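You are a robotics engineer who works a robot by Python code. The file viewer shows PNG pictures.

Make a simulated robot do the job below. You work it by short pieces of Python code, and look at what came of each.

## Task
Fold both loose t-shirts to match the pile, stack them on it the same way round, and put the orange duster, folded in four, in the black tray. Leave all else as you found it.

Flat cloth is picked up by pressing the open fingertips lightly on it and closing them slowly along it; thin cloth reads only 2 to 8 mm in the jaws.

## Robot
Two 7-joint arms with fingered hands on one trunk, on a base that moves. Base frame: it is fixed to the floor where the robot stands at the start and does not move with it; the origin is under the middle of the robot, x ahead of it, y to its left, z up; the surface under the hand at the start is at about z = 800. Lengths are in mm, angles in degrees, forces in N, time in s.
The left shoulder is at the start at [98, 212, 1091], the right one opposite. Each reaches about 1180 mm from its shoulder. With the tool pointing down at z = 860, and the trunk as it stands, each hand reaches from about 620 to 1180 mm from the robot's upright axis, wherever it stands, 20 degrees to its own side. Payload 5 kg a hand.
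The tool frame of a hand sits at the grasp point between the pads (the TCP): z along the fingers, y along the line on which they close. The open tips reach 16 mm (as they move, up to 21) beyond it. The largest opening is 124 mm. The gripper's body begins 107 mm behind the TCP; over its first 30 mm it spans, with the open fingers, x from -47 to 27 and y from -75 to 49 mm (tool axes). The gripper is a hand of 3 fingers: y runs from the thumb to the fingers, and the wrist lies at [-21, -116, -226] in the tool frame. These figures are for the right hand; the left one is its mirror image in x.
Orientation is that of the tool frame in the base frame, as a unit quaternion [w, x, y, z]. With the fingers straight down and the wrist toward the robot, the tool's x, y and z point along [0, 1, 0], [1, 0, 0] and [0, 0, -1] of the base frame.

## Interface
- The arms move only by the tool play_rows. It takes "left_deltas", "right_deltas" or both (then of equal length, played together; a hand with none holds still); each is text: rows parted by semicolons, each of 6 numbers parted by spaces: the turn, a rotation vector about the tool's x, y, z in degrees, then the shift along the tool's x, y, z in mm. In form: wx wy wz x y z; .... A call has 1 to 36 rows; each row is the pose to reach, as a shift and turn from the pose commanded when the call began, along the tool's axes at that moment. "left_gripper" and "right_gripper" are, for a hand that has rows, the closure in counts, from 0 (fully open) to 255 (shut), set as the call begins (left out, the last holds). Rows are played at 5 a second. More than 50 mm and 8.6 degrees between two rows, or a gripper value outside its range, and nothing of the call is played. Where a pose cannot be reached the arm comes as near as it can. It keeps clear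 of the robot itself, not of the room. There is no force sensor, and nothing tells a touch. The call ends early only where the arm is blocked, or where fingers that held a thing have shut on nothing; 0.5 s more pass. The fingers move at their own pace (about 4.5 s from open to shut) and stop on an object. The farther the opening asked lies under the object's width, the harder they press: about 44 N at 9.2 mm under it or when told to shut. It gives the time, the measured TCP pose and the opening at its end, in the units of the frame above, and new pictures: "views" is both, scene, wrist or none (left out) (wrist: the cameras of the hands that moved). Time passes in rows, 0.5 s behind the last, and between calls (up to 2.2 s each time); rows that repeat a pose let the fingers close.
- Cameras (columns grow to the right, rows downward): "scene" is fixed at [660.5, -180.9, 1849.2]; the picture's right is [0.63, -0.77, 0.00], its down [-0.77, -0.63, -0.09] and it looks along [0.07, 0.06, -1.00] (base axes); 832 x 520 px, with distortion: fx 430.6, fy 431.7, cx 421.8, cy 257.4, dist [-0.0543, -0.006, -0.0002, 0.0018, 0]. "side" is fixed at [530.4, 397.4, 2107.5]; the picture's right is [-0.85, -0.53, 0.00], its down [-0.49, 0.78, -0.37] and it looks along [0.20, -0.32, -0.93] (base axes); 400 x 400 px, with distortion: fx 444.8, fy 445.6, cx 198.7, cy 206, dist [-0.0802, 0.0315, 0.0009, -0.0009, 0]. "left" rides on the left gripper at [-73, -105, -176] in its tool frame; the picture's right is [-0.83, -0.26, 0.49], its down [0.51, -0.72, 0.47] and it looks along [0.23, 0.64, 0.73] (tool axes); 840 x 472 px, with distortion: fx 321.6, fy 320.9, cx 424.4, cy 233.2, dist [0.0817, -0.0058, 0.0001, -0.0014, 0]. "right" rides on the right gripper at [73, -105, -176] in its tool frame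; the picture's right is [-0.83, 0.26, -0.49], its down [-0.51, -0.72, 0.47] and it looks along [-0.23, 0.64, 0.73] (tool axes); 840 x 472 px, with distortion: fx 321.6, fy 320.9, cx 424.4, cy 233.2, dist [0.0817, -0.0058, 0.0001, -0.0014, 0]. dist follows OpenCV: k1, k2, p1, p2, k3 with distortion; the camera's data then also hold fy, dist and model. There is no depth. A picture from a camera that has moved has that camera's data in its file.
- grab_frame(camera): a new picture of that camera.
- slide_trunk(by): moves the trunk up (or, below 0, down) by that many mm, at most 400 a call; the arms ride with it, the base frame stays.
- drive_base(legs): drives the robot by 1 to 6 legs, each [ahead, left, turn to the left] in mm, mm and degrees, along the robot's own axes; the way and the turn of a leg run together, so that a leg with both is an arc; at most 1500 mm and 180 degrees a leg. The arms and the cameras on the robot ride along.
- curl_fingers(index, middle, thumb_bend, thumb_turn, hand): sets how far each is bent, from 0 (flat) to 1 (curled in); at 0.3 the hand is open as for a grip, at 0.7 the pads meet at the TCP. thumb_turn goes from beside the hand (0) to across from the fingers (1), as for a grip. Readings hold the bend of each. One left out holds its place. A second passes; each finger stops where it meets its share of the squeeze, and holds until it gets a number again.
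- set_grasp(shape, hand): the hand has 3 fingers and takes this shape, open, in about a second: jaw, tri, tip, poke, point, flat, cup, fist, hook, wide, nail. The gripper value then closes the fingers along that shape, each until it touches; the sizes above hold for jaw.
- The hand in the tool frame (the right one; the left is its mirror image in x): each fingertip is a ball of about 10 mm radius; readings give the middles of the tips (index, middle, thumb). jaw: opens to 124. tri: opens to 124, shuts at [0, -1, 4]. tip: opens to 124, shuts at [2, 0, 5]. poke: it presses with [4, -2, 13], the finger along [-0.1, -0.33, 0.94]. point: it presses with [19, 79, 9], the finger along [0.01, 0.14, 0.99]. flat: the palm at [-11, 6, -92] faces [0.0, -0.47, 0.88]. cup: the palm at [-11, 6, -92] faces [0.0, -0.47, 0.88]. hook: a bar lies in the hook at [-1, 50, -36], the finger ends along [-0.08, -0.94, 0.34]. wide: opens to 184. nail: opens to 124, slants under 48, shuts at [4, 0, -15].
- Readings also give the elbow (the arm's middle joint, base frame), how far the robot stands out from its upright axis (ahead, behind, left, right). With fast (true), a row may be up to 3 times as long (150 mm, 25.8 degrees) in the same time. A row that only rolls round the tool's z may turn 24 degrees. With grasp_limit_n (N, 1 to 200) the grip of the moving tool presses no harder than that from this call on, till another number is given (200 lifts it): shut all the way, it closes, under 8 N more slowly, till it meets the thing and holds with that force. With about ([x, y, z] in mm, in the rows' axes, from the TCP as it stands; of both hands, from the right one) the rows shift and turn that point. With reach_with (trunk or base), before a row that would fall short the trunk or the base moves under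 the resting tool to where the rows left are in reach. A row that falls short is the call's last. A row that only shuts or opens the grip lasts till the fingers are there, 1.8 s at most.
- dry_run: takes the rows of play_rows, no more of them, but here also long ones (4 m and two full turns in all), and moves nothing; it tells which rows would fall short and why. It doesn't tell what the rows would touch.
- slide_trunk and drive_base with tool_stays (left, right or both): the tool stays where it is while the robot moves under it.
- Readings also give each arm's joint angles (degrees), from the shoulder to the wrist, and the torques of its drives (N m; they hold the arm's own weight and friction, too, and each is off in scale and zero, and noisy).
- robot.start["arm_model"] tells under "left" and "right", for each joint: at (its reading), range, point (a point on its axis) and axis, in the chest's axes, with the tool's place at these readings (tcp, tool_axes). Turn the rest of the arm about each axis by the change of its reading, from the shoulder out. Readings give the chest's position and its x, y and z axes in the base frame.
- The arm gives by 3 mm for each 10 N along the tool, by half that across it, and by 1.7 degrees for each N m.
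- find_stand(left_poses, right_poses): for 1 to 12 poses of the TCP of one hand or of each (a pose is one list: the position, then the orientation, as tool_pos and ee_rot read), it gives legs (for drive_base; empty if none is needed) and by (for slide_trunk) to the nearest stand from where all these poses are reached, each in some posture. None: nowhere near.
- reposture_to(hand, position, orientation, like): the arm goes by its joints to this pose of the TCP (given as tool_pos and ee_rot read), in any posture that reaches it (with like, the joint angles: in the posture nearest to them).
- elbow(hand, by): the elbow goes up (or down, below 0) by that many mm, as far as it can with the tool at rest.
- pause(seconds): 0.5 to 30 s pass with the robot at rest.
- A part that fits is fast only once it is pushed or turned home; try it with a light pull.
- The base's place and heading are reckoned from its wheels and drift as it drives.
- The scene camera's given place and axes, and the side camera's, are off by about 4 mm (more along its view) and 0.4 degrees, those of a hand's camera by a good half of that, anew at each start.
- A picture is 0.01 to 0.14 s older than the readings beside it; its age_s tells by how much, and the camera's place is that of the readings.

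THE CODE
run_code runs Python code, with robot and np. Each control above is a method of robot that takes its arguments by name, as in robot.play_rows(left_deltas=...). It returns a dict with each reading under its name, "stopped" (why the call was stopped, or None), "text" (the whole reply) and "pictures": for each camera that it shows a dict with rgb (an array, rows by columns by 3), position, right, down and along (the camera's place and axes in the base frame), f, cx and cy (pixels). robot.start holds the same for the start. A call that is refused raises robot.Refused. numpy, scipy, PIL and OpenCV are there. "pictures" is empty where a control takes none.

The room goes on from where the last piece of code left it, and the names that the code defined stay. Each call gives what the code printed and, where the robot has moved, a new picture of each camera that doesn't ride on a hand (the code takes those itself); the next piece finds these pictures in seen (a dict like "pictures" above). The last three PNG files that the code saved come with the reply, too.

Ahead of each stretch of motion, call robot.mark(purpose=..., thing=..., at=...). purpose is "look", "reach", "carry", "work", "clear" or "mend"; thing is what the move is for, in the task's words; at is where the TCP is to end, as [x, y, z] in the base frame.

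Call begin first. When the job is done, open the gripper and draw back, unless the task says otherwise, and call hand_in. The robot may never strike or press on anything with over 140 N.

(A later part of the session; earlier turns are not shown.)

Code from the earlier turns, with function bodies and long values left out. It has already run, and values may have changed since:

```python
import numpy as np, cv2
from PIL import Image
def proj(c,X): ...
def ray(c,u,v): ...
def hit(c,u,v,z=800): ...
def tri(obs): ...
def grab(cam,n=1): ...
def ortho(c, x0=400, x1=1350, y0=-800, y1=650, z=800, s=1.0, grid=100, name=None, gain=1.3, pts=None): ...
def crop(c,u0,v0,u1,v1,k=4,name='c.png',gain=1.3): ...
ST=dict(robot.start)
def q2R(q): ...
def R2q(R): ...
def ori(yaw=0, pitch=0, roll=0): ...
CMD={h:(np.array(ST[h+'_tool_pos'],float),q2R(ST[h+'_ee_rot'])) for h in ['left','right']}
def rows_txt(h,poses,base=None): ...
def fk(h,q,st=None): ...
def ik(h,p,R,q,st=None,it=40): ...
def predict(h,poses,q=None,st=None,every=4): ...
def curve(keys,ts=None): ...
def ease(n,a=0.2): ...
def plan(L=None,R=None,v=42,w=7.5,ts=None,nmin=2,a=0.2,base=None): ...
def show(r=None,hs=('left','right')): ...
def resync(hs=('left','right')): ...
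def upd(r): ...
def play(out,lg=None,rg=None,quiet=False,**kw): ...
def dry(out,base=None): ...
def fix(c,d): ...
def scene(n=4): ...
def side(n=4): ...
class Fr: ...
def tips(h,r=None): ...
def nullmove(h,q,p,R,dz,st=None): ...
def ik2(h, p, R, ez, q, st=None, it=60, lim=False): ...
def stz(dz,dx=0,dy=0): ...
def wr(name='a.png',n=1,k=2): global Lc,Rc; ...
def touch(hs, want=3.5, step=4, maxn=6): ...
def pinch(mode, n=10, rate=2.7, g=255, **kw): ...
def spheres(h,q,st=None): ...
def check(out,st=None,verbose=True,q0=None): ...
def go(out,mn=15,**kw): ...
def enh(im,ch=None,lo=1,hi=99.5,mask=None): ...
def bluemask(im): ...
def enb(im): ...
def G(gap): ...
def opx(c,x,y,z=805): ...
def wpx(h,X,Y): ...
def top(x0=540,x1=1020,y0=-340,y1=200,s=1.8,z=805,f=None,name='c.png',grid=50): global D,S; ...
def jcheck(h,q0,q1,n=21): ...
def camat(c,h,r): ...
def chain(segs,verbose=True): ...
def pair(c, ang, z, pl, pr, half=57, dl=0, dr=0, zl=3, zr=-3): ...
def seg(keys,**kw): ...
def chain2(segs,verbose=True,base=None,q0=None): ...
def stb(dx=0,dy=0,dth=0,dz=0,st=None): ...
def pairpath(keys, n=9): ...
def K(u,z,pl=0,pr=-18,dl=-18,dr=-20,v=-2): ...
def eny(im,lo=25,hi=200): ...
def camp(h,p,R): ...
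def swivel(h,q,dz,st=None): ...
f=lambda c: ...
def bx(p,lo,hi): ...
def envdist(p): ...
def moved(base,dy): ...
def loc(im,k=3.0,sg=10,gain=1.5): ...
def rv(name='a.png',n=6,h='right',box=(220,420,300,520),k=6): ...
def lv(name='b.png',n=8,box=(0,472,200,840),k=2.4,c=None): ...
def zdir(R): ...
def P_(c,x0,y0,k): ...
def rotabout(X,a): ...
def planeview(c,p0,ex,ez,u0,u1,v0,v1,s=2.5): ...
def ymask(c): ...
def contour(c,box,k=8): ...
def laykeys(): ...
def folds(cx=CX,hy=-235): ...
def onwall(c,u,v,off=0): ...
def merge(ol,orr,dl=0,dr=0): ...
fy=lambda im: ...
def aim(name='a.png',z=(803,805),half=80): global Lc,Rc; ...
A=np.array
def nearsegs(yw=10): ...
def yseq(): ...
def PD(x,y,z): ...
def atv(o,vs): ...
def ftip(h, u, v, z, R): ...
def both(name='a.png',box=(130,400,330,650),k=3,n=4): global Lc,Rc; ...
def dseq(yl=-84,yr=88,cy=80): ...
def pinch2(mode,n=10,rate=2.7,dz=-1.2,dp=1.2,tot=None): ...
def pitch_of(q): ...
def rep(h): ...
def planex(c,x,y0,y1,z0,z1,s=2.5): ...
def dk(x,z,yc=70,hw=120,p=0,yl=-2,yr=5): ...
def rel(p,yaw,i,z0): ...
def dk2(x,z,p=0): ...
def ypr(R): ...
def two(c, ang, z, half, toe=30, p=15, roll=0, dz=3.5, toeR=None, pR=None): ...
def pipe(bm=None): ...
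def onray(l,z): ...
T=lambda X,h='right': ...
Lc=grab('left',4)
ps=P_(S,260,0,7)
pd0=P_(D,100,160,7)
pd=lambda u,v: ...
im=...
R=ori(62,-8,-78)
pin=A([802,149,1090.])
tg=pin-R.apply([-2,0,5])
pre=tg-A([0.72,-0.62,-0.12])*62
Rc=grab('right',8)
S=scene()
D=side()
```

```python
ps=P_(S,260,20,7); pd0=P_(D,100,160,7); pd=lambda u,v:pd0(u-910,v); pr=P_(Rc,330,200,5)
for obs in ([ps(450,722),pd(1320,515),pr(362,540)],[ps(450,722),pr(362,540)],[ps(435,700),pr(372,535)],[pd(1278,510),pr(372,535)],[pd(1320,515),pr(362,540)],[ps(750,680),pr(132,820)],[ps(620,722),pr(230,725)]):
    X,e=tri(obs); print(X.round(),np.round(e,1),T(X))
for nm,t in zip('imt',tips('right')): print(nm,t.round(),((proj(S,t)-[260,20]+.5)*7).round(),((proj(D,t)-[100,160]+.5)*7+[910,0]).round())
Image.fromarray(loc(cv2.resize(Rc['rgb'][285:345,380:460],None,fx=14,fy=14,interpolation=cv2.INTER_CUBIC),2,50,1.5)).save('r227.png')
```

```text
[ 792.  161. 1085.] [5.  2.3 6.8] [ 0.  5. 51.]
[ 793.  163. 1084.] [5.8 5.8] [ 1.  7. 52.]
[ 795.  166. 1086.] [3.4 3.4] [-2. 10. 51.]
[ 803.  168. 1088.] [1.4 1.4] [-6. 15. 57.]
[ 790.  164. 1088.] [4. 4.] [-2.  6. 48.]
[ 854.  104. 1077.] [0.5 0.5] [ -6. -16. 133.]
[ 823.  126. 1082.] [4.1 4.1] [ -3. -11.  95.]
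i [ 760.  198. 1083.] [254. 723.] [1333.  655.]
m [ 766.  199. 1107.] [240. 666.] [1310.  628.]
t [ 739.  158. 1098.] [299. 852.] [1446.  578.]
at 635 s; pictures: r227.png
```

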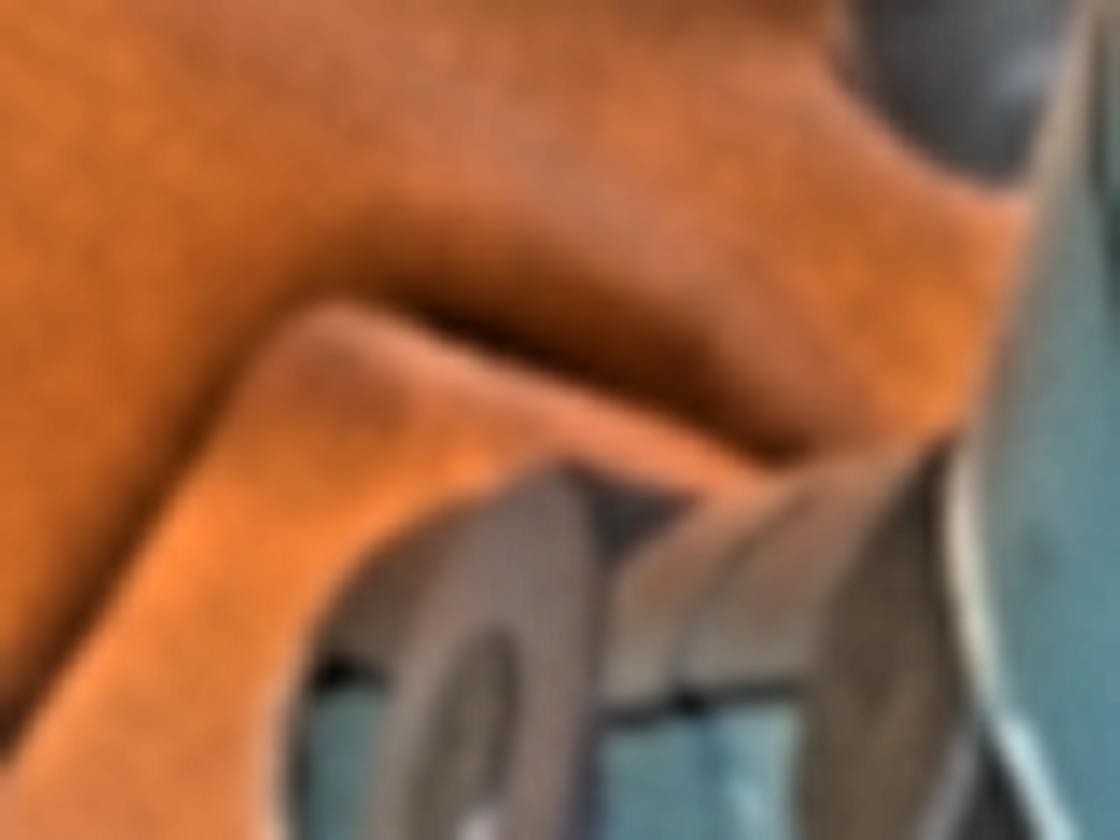

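```python
p,R=CMD['right']; tg=p+R.apply([-9,9,58.])
go(plan(R=[(p+R.apply([-7,11,30.]),R),(tg,R)],v=12),rg=G(31))
Rc=grab('right',6); S=scene(); D=side()
Image.fromarray(np.hstack([loc(cv2.resize(Rc['rgb'][230:394,350:510],None,fx=6,fy=6,interpolation=cv2.INTER_CUBIC),1,25,1.4)[:980],loc(cv2.resize(S['rgb'][20:160,260:390],None,fx=7,fy=7,interpolation=cv2.INTER_CUBIC),1,25,1.4)])).save('s228.png')
```

```text
clear: [('right jlim4', (76, 0)), ('right cam-pile', (164, 0)), ('right palm-pile', (182, 6)), ('right wrist-pile', (223, 6)), ('right elbow-rrail', (225, 6))]
  end right [ 130.   24. -113.  120.   12.  -76.   19.] elb [ 518. -242. 1332.]
t 637.0 rows 7
right pos [ 803.7  161.3 1090.8] err [ 1.4 -0.5 -1.3] rerr [-0.   0.2 -0. ] gap 30.1 elb [ 518. -243. 1331.]
   tips [[7.9, 25.5, 5.0], [-15.8, 25.4, 5.0], [-0.7, -25.9, 3.2]] z [1078.6 1101.5 1094.4] q [ 130.   24. -113.  120.   13.  -76.   19.] tq [39.84, -1.92, 13.7, -4.51, -1.47, -0.84, 0.11]
at 638 s; pictures: scene, side, s228.png
```

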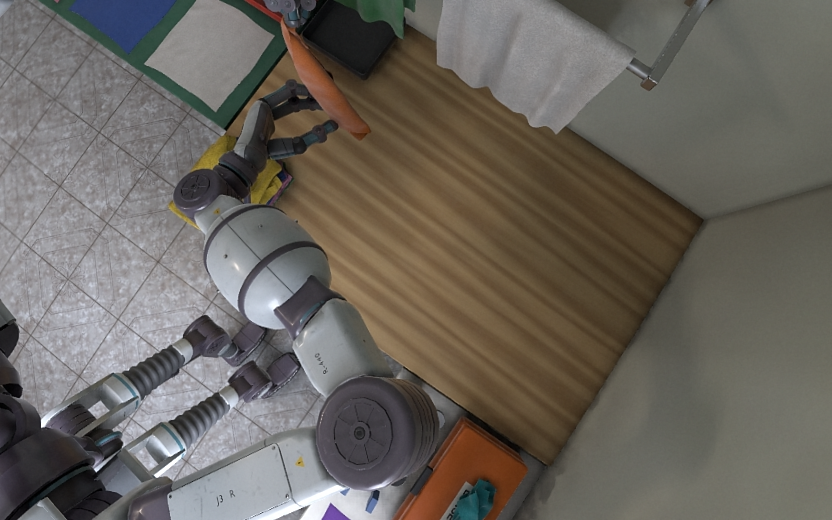

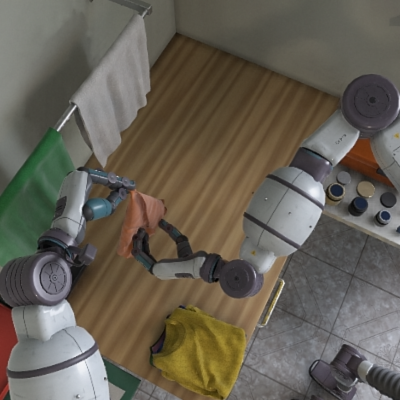

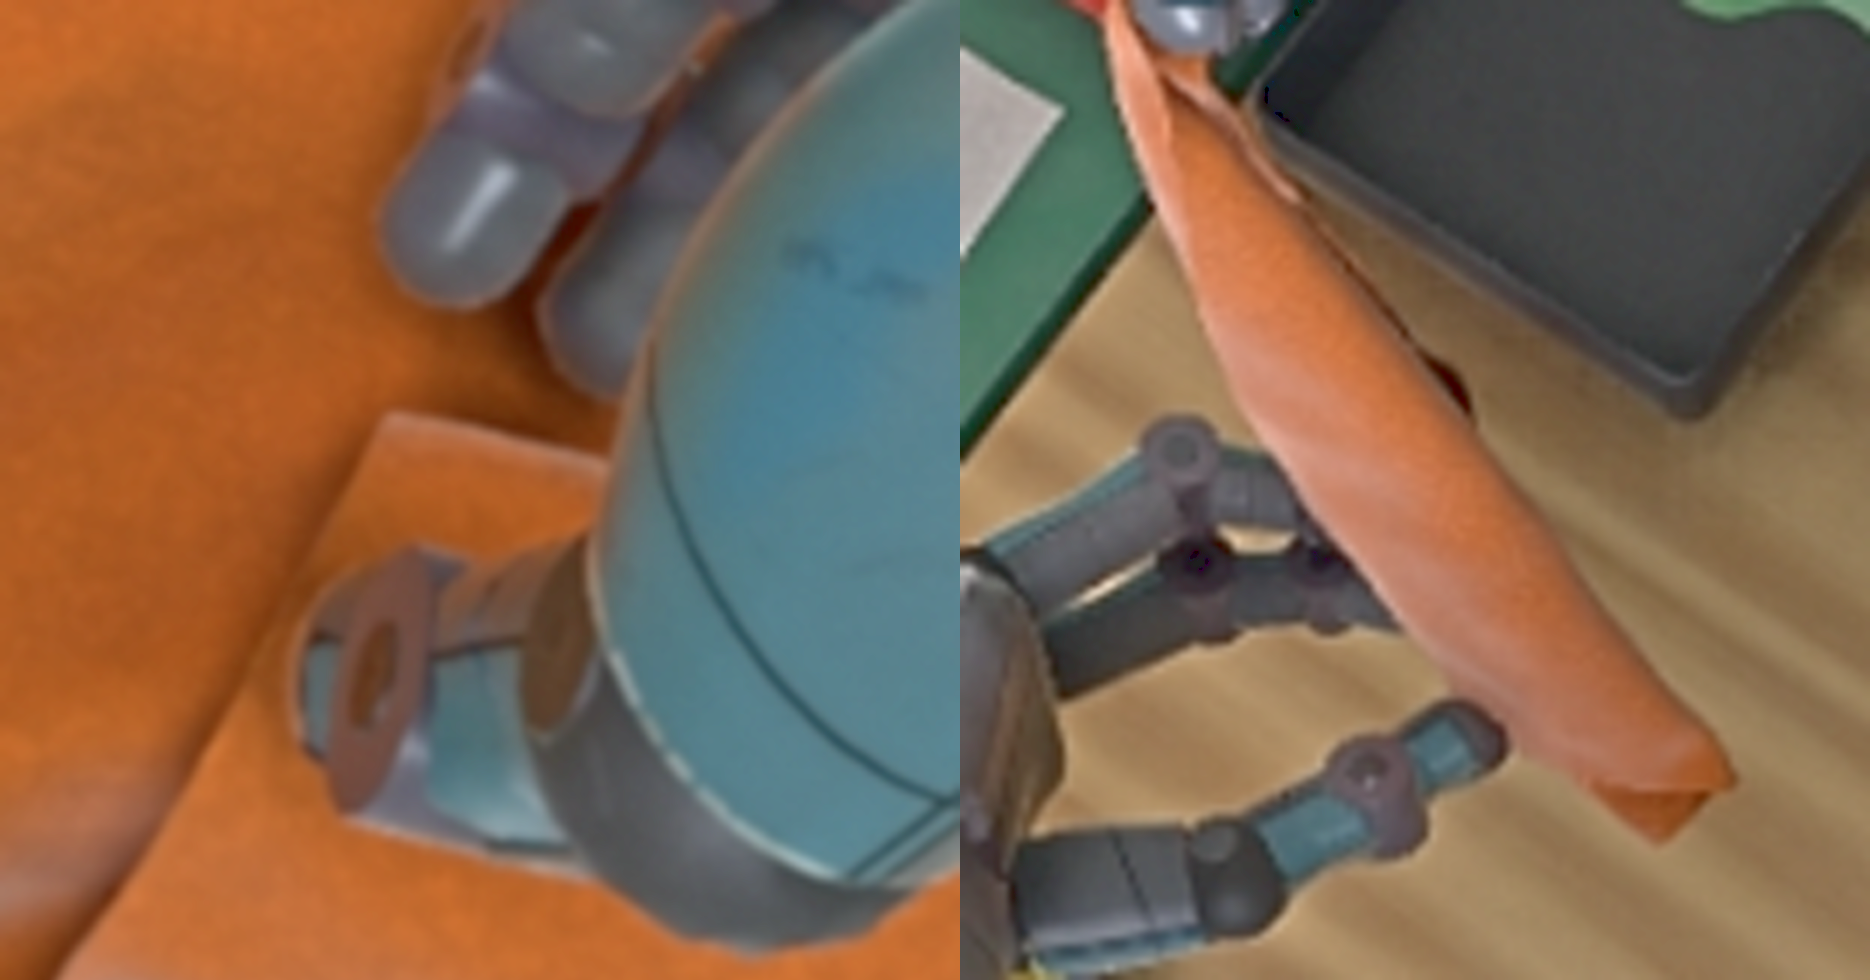

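```python
ps0=P_(S,260,20,7); ps=lambda u,v:ps0(u-960,v); pr=P_(Rc,350,230,6); pd=P_(D,100,160,7)
Image.fromarray(loc(cv2.resize(D['rgb'][160:300,100:220],None,fx=7,fy=7,interpolation=cv2.INTER_CUBIC),1,25,1.4)).save('d229.png')
c,u,v=pr(390,413); d=ray(c,u,v)
for t in range(195,250,6):
    X=c['position']+d*t; print(X.round(),T(X),((proj(S,X)-[260,20]+.5)*7+[960,0]).round(),((proj(D,X)-[100,160]+.5)*7).round())
for nm,t in zip('imt',tips('right')): print(nm,t.round(),((proj(S,t)-[260,20]+.5)*7+[960,0]).round(),((proj(D,t)-[100,160]+.5)*7).round())
```

```text
[ 781.  158. 1083.] [ 14. -12. -14.] [1378.  753.] [437. 529.]
[ 787.  158. 1083.] [12. -9. -9.] [1392.  736.] [422. 520.]
[ 793.  158. 1084.] [10. -6. -4.] [1406.  718.] [408. 511.]
[ 799.  158. 1084.] [ 9. -3.  1.] [1420.  700.] [393. 502.]
[ 805.  158. 1084.] [ 7. -1.  6.] [1434.  683.] [379. 494.]
[ 811.  159. 1085.] [ 5.  2. 11.] [1449.  665.] [364. 485.]
[ 817.  159. 1085.] [ 3.  5. 16.] [1463.  647.] [349. 476.]
[ 823.  159. 1085.] [ 1.  8. 21.] [1477.  630.] [335. 468.]
[ 829.  159. 1086.] [-0. 11. 26.] [1491.  612.] [321. 459.]
[ 835.  159. 1086.] [-2. 14. 30.] [1505.  594.] [306. 450.]
i [ 818.  181. 1079.] [1407.  606.] [313. 533.]
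m [ 824.  181. 1102.] [1400.  550.] [291. 504.]
t [ 795.  137. 1094.] [1461.  746.] [436. 451.]
at 638 s; pictures: d229.png
```

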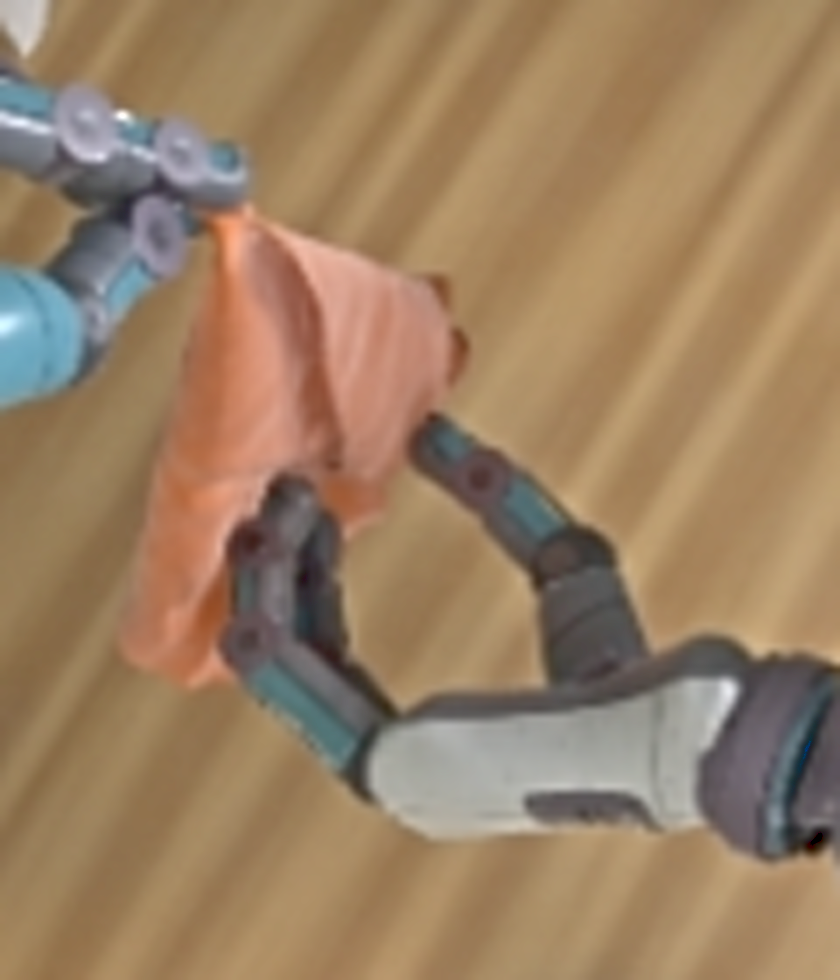

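```python
p,R=CMD['right']; tg=p+R.apply([0,-13,2.])
play(plan(R=[(tg,R)],v=4))
Rc=grab('right',6); S=scene(); D=side()
def three(name):
    Image.fromarray(np.hstack([loc(cv2.resize(Rc['rgb'][250:370,370:480],None,fx=7,fy=7,interpolation=cv2.INTER_CUBIC),1,25,1.4),loc(cv2.resize(S['rgb'][40:160,280:380],None,fx=7,fy=7,interpolation=cv2.INTER_CUBIC),1,25,1.4),loc(cv2.resize(D['rgb'][160:280,110:190],None,fx=7,fy=7,interpolation=cv2.INTER_CUBIC),1,25,1.4)])).save(name)
three('s230.png')
```

```text
t 639.5 rows 4
right pos [ 798.6  148.7 1092.2] err [ 0.6 -0.7 -1.3] rerr [-0.1  0.2  0.1] gap 30.1 elb [ 512. -256. 1331.]
   tips [[7.9, 25.5, 5.0], [-15.8, 25.4, 5.0], [-0.7, -25.9, 3.2]] z [1080.  1103.  1095.8] q [ 130.   26. -113.  121.   12.  -76.   19.] tq [40.13, -1.68, 14.03, -4.37, -1.35, -0.94, 0.09]
at 640 s; pictures: scene, side
```

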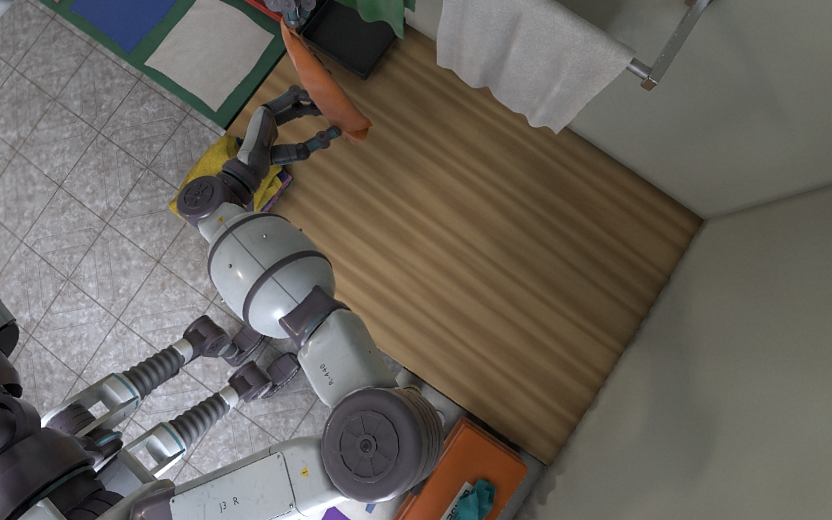

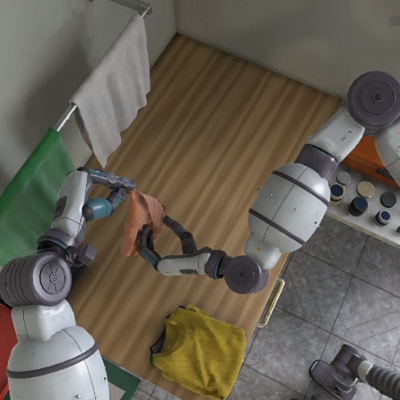

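View /workdir/runs/start0/s230.png

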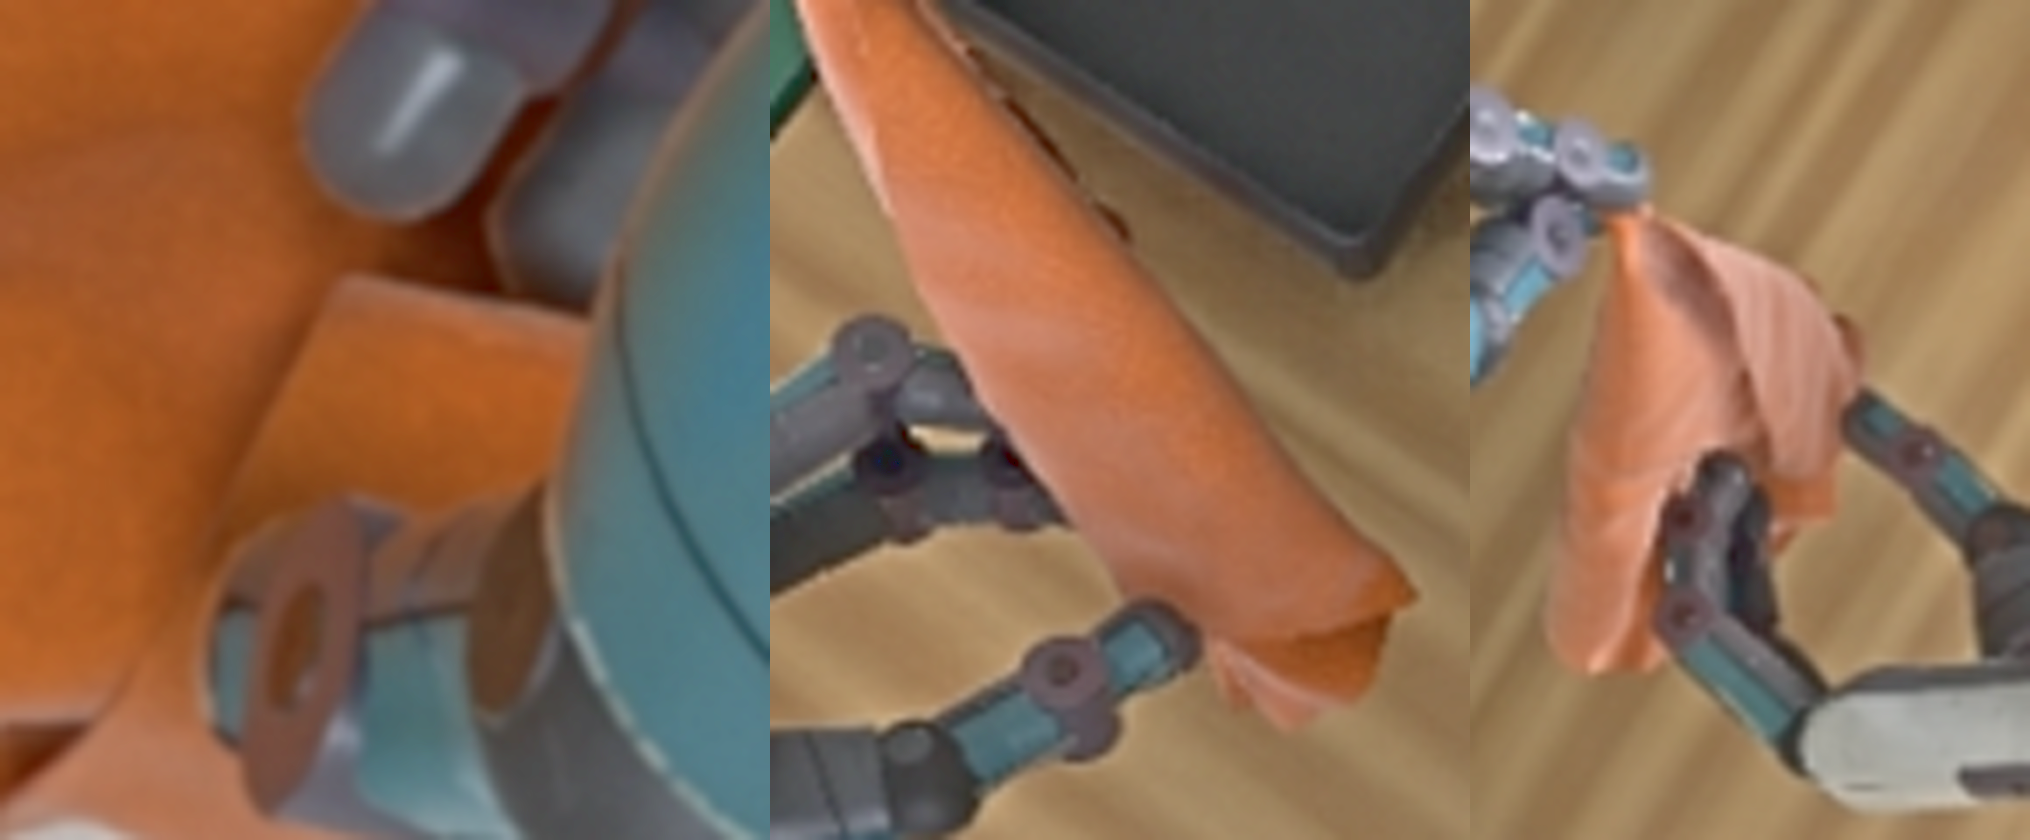

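```python
pr=P_(Rc,370,250,7); ps0=P_(S,280,40,7); pd0=P_(D,110,160,7)
c,u,v=pr(345,272); d=ray(c,u,v)
for t in range(205,245,5):
    X=c['position']+d*t; print(X.round(),T(X),((proj(S,X)-[280,40]+.5)*7+[770,0]).round(),((proj(D,X)-[110,160]+.5)*7+[1470,0]).round())
for nm,t in zip('imt',tips('right')): print(nm,t.round(),((proj(S,t)-[280,40]+.5)*7+[770,0]).round(),((proj(D,t)-[110,160]+.5)*7+[1470,0]).round())
D=side()
Image.fromarray(loc(cv2.resize(D['rgb'][195:255,130:185],None,fx=16,fy=16,interpolation=cv2.INTER_CUBIC),3,60,1.6)).save('d231.png')
```

```text
[ 786.  152. 1084.] [12. -2. -9.] [1075.  610.] [1834.  507.]
[ 791.  153. 1085.] [10.  1. -5.] [1087.  595.] [1821.  500.]
[ 796.  153. 1085.] [ 9.  3. -1.] [1098.  580.] [1809.  493.]
[ 801.  153. 1085.] [7. 6. 3.] [1109.  565.] [1796.  487.]
[ 806.  153. 1085.] [6. 8. 7.] [1120.  549.] [1784.  480.]
[ 811.  154. 1086.] [ 4. 11. 11.] [1132.  534.] [1772.  473.]
[ 816.  154. 1086.] [ 3. 13. 15.] [1143.  519.] [1759.  466.]
[ 821.  154. 1086.] [ 1. 16. 19.] [1154.  504.] [1747.  459.]
i [ 813.  168. 1080.] [1098.  506.] [1746.  510.]
m [ 819.  169. 1103.] [1092.  451.] [1724.  481.]
t [ 790.  124. 1096.] [1153.  648.] [1868.  427.]
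at 640 s; pictures: d231.png
```

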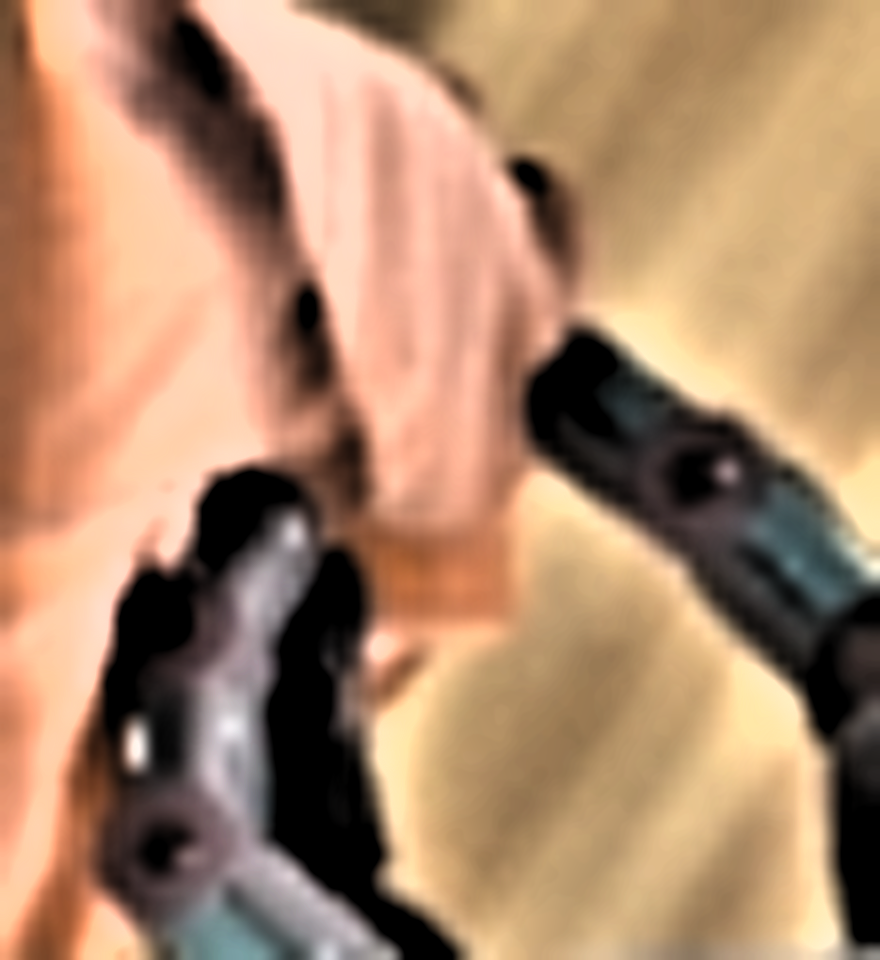

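```python
for RR,pR in ((ori(18,0,70),A([865,25,1060.])),(ori(25,0,60),A([870,30,1070.])),(ori(25,-10,75),A([870,30,1060.]))):
    sg=dict(R=[(A([755,140,1095.]),ori(62,-8,-65)),(A([765,70,1085.]),ori(50,-12,-20)),(A([820,25,1070.]),ori(35,-10,30)),(pR,RR)],v=35)
    print(zdir(RR).round(2)); chain2([sg,dict(R=[(pR+zdir(RR)*90,RR)])])
```

```text
[-0.29  0.89 -0.34]
clear: [('right jlim4', (74, 3)), ('right palm-towelW', (85, 25)), ('right jlim5', (88, 27)), ('right elbow-rrail', (100, 23)), ('right wrist-towelW', (118, 21))]
  end right [ 96.  45. -71.  77. 142. -46.   4.] elb [ 411. -383. 1123.]
clear: [('right jlim5', (91, 0)), ('right palm-towelW', (94, 0)), ('right elbow-rrail', (113, 0)), ('right elbow-teal', (136, 2)), ('right elbow-toolbox', (144, 2))]
  end right [ 95.  43. -75.  84. 139. -36.   8.] elb [ 419. -369. 1109.]
[-0.37  0.78 -0.5 ]
clear: [('right palm-towelW', (70, 25)), ('right jlim4', (75, 3)), ('right wrist-towelW', (108, 23)), ('right elbow-rrail', (110, 22)), ('right jlim5', (110, 25))]
  end right [103.  42. -75.  73. 137. -54.   3.] elb [ 439. -364. 1156.]
clear: [('right palm-towelW', (80, 0)), ('right jlim5', (113, 0)), ('right elbow-rrail', (116, 0)), ('right wrist-towelW', (118, 0)), ('right elbow-teal', (162, 2))]
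  end right [100.  41. -78.  81. 133. -44.   6.] elb [ 437. -359. 1135.]
[-0.45  0.86 -0.25]
clear: [('right palm-towelW', (62, 27)), ('right jlim4', (75, 3)), ('right jlim5', (75, 27)), ('right wrist-towelW', (92, 23)), ('right wrist-rail', (114, 20))]
  end right [ 99.  40. -74.  67. 145. -59.   9.] elb [ 445. -350. 1133.]
clear: [('right palm-towelW', (75, 0)), ('right jlim5', (78, 0)), ('right wrist-towelW', (106, 0)), ('right elbow-rrail', (133, 0)), ('right cam-towelW', (151, 0))]
  end right [ 98.  40. -76.  79. 143. -48.  13.] elb [ 438. -352. 1119.]
at 640 s; pictures: none, as the robot has not moved
```

```python
RR=ori(22,0,66); pR=A([872,25,1062.])
sg=dict(R=[(A([755,140,1095.]),ori(62,-8,-65)),(A([765,70,1085.]),ori(50,-12,-20)),(A([820,22,1070.]),ori(35,-10,30)),(pR,RR)],v=35)
robot.mark(purpose='mend',thing='orange duster',at=[872,25,1062])
go(plan(**sg),rg=G(34))
print(ST['left_fingertips'])
Rc=grab('right',8); S=scene(); D=side()
Image.fromarray(loc(cv2.resize(Rc['rgb'],None,fx=2,fy=2,interpolation=cv2.INTER_CUBIC),1,25,1.3)).save('r232.png')
Image.fromarray(np.hstack([loc(cv2.resize(S['rgb'][20:160,260:390],None,fx=7,fy=7,interpolation=cv2.INTER_CUBIC),1,25,1.4),loc(cv2.resize(D['rgb'][160:300,100:220],None,fx=7,fy=7,interpolation=cv2.INTER_CUBIC),1,25,1.4)])).save('s232.png')
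```

```text
clear: [('right palm-towelW', (71, 26)), ('right jlim4', (75, 3)), ('right jlim5', (94, 26)), ('right elbow-rrail', (107, 22)), ('right wrist-towelW', (110, 22))]
  end right [ 99.  43. -73.  73. 141. -51.   2.] elb [ 429. -369. 1136.]
t 646.4 rows 27
right pos [ 872.8   24.3 1061.2] err [ 0.8 -0.7 -0.8] rerr [0.1 0.  0.1] gap 33.2 elb [ 429. -368. 1136.]
   tips [[7.1, 27.3, 4.8], [-16.5, 26.8, 5.1], [-0.7, -28.0, 4.7]] z [1065.7 1044.  1058.7] q [ 99.  42. -72.  73. 141. -51.   2.] tq [45.9, 3.41, 15.08, 1.79, 1.53, 0.44, -0.06]
[[-8.4, 0.3, 3.7], [19.2, 5.0, 5.0], [6.1, 1.5, 0.1]]
at 647 s; pictures: scene, side, r232.png, s232.png
```

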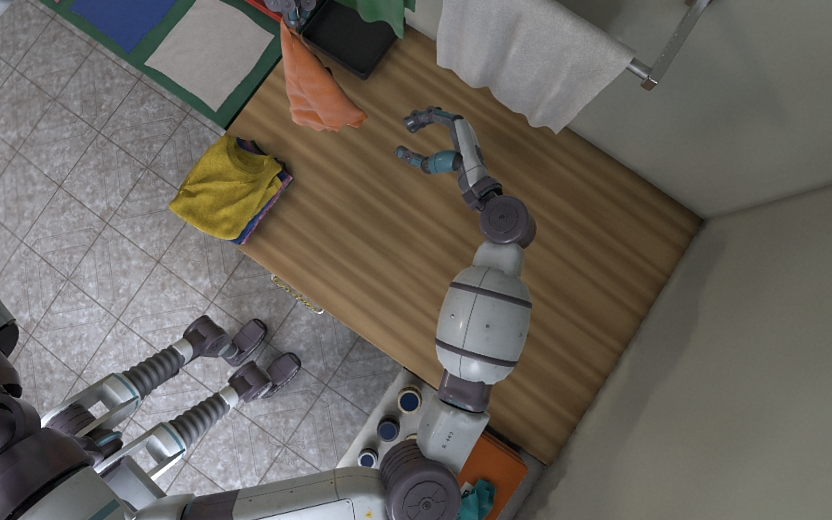

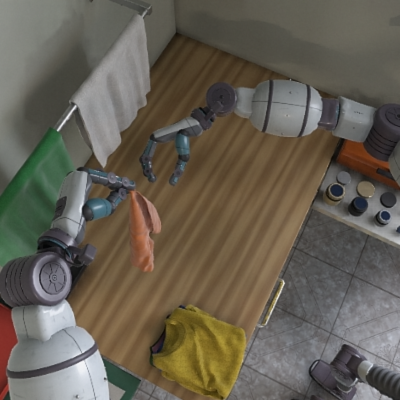

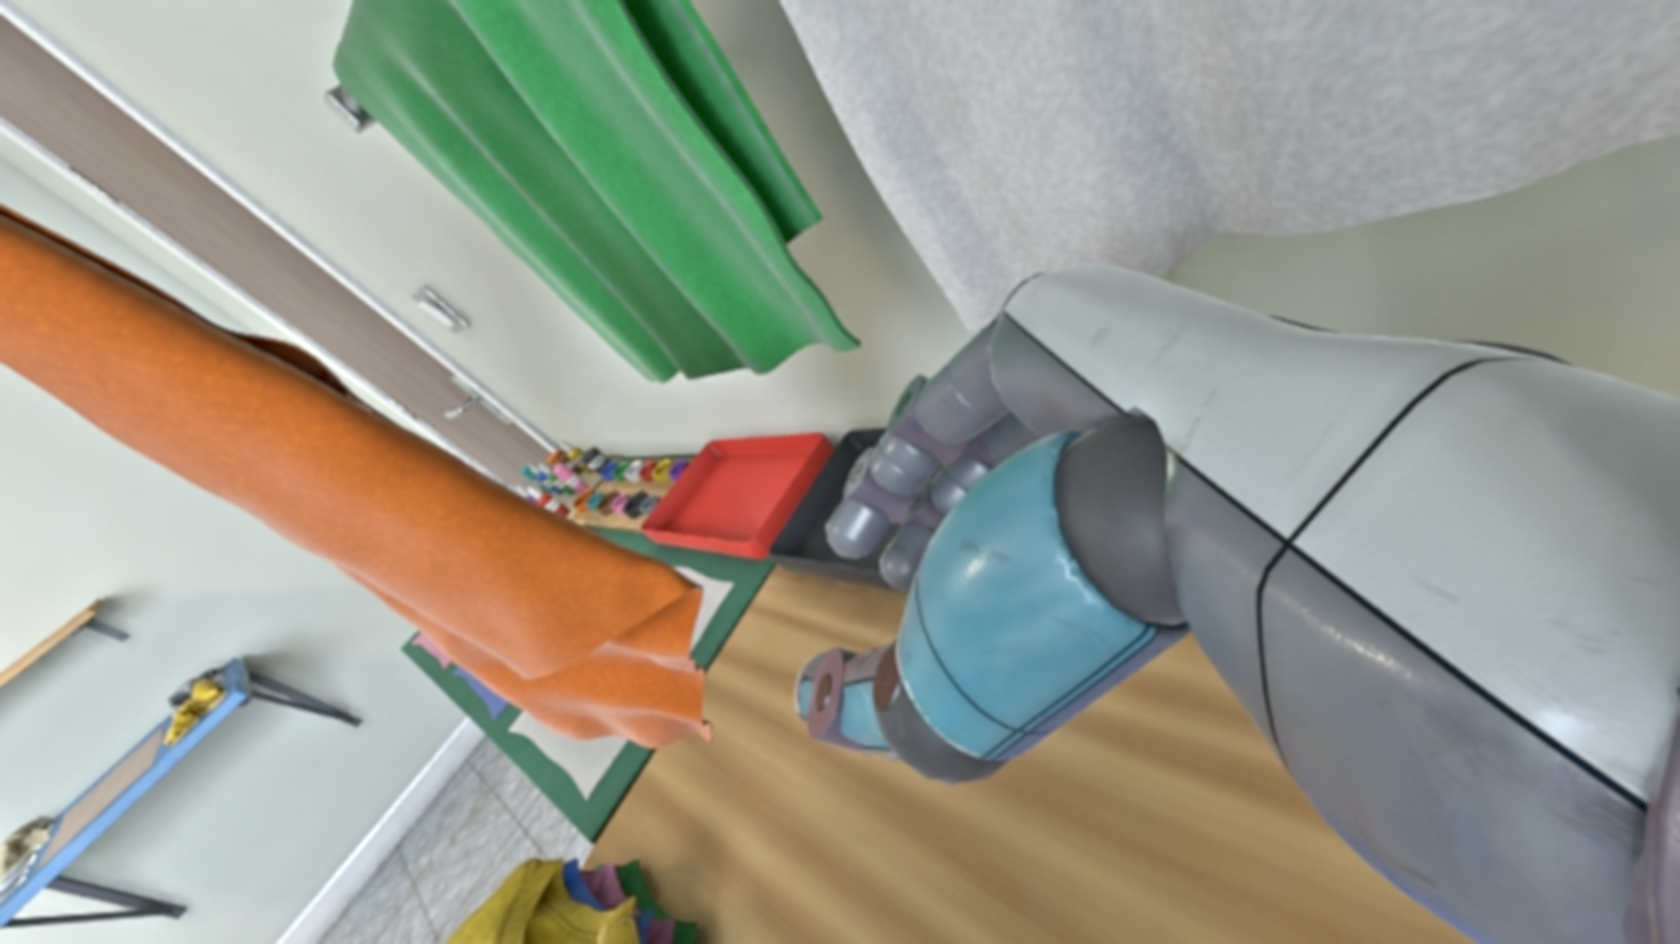

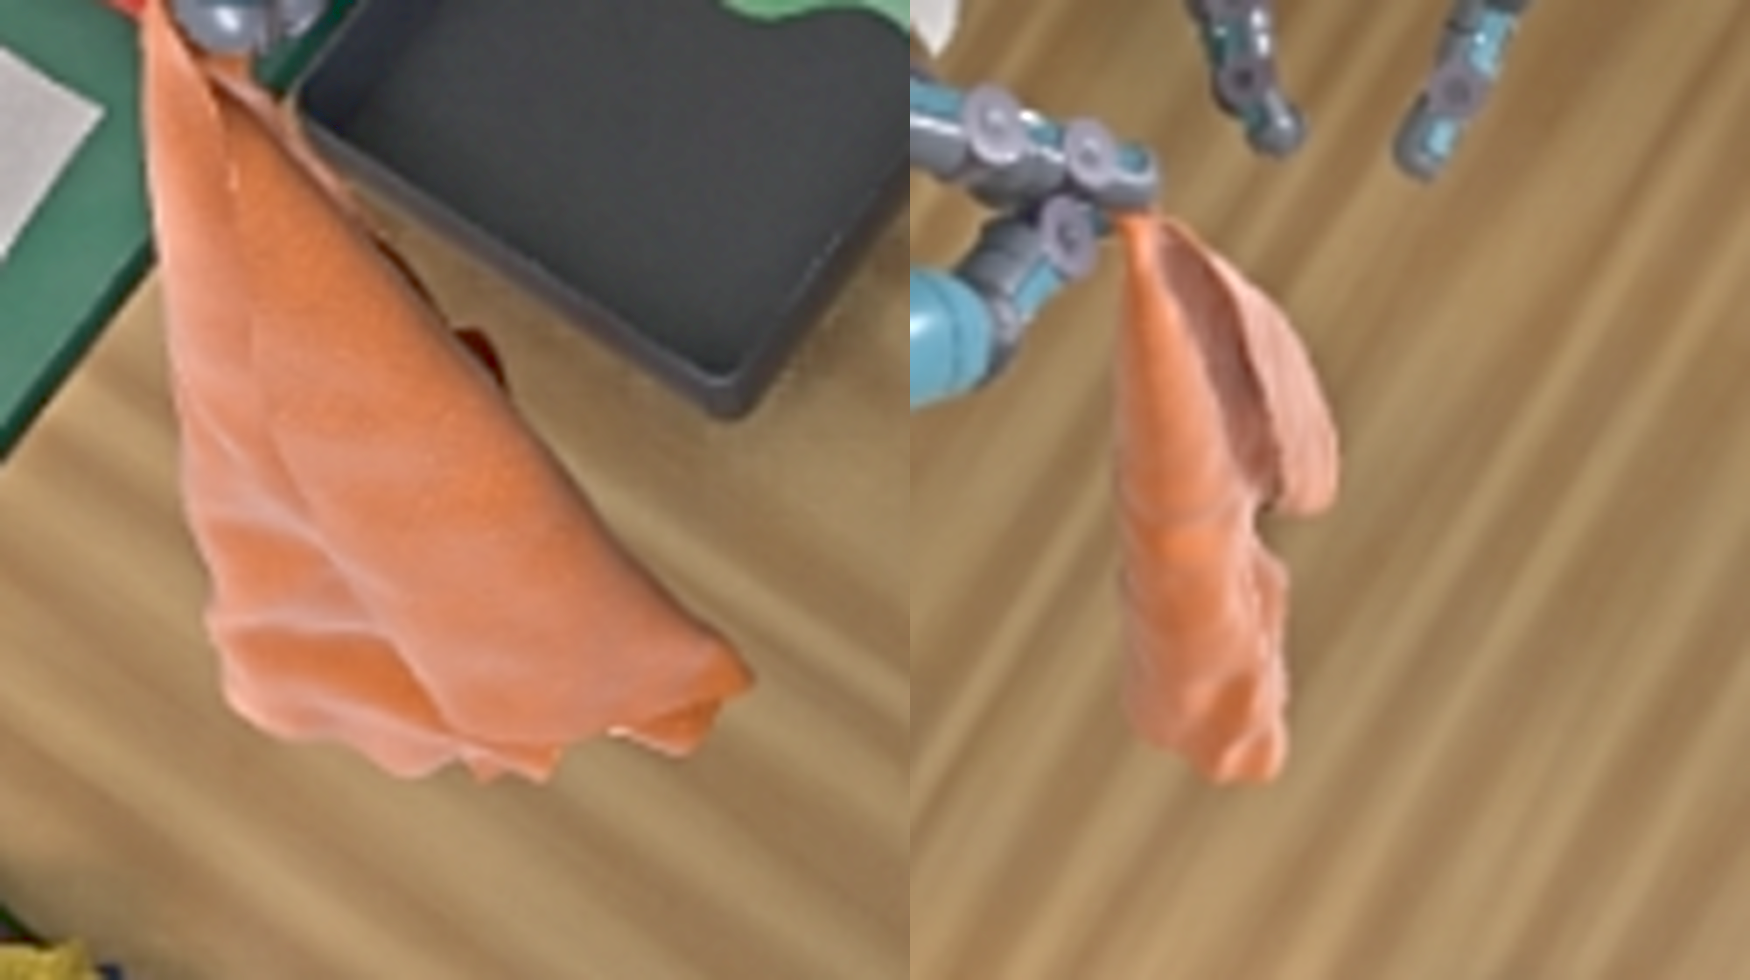

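```python
Image.fromarray(loc(cv2.resize(Rc['rgb'][270:390,240:380],None,fx=9,fy=9,interpolation=cv2.INTER_CUBIC),1.5,35,1.4)).save('r233.png')
Image.fromarray(loc(cv2.resize(S['rgb'][100:145,285:375],None,fx=16,fy=16,interpolation=cv2.INTER_CUBIC),3,60,1.4)).save('s233.png')
Image.fromarray(loc(cv2.resize(Rc['rgb'][80:230,0:220],None,fx=6,fy=6,interpolation=cv2.INTER_CUBIC),1.5,35,1.4)).save('r233b.png')
```

```text
at 647 s; pictures: r233.png, s233.png, r233b.png
```

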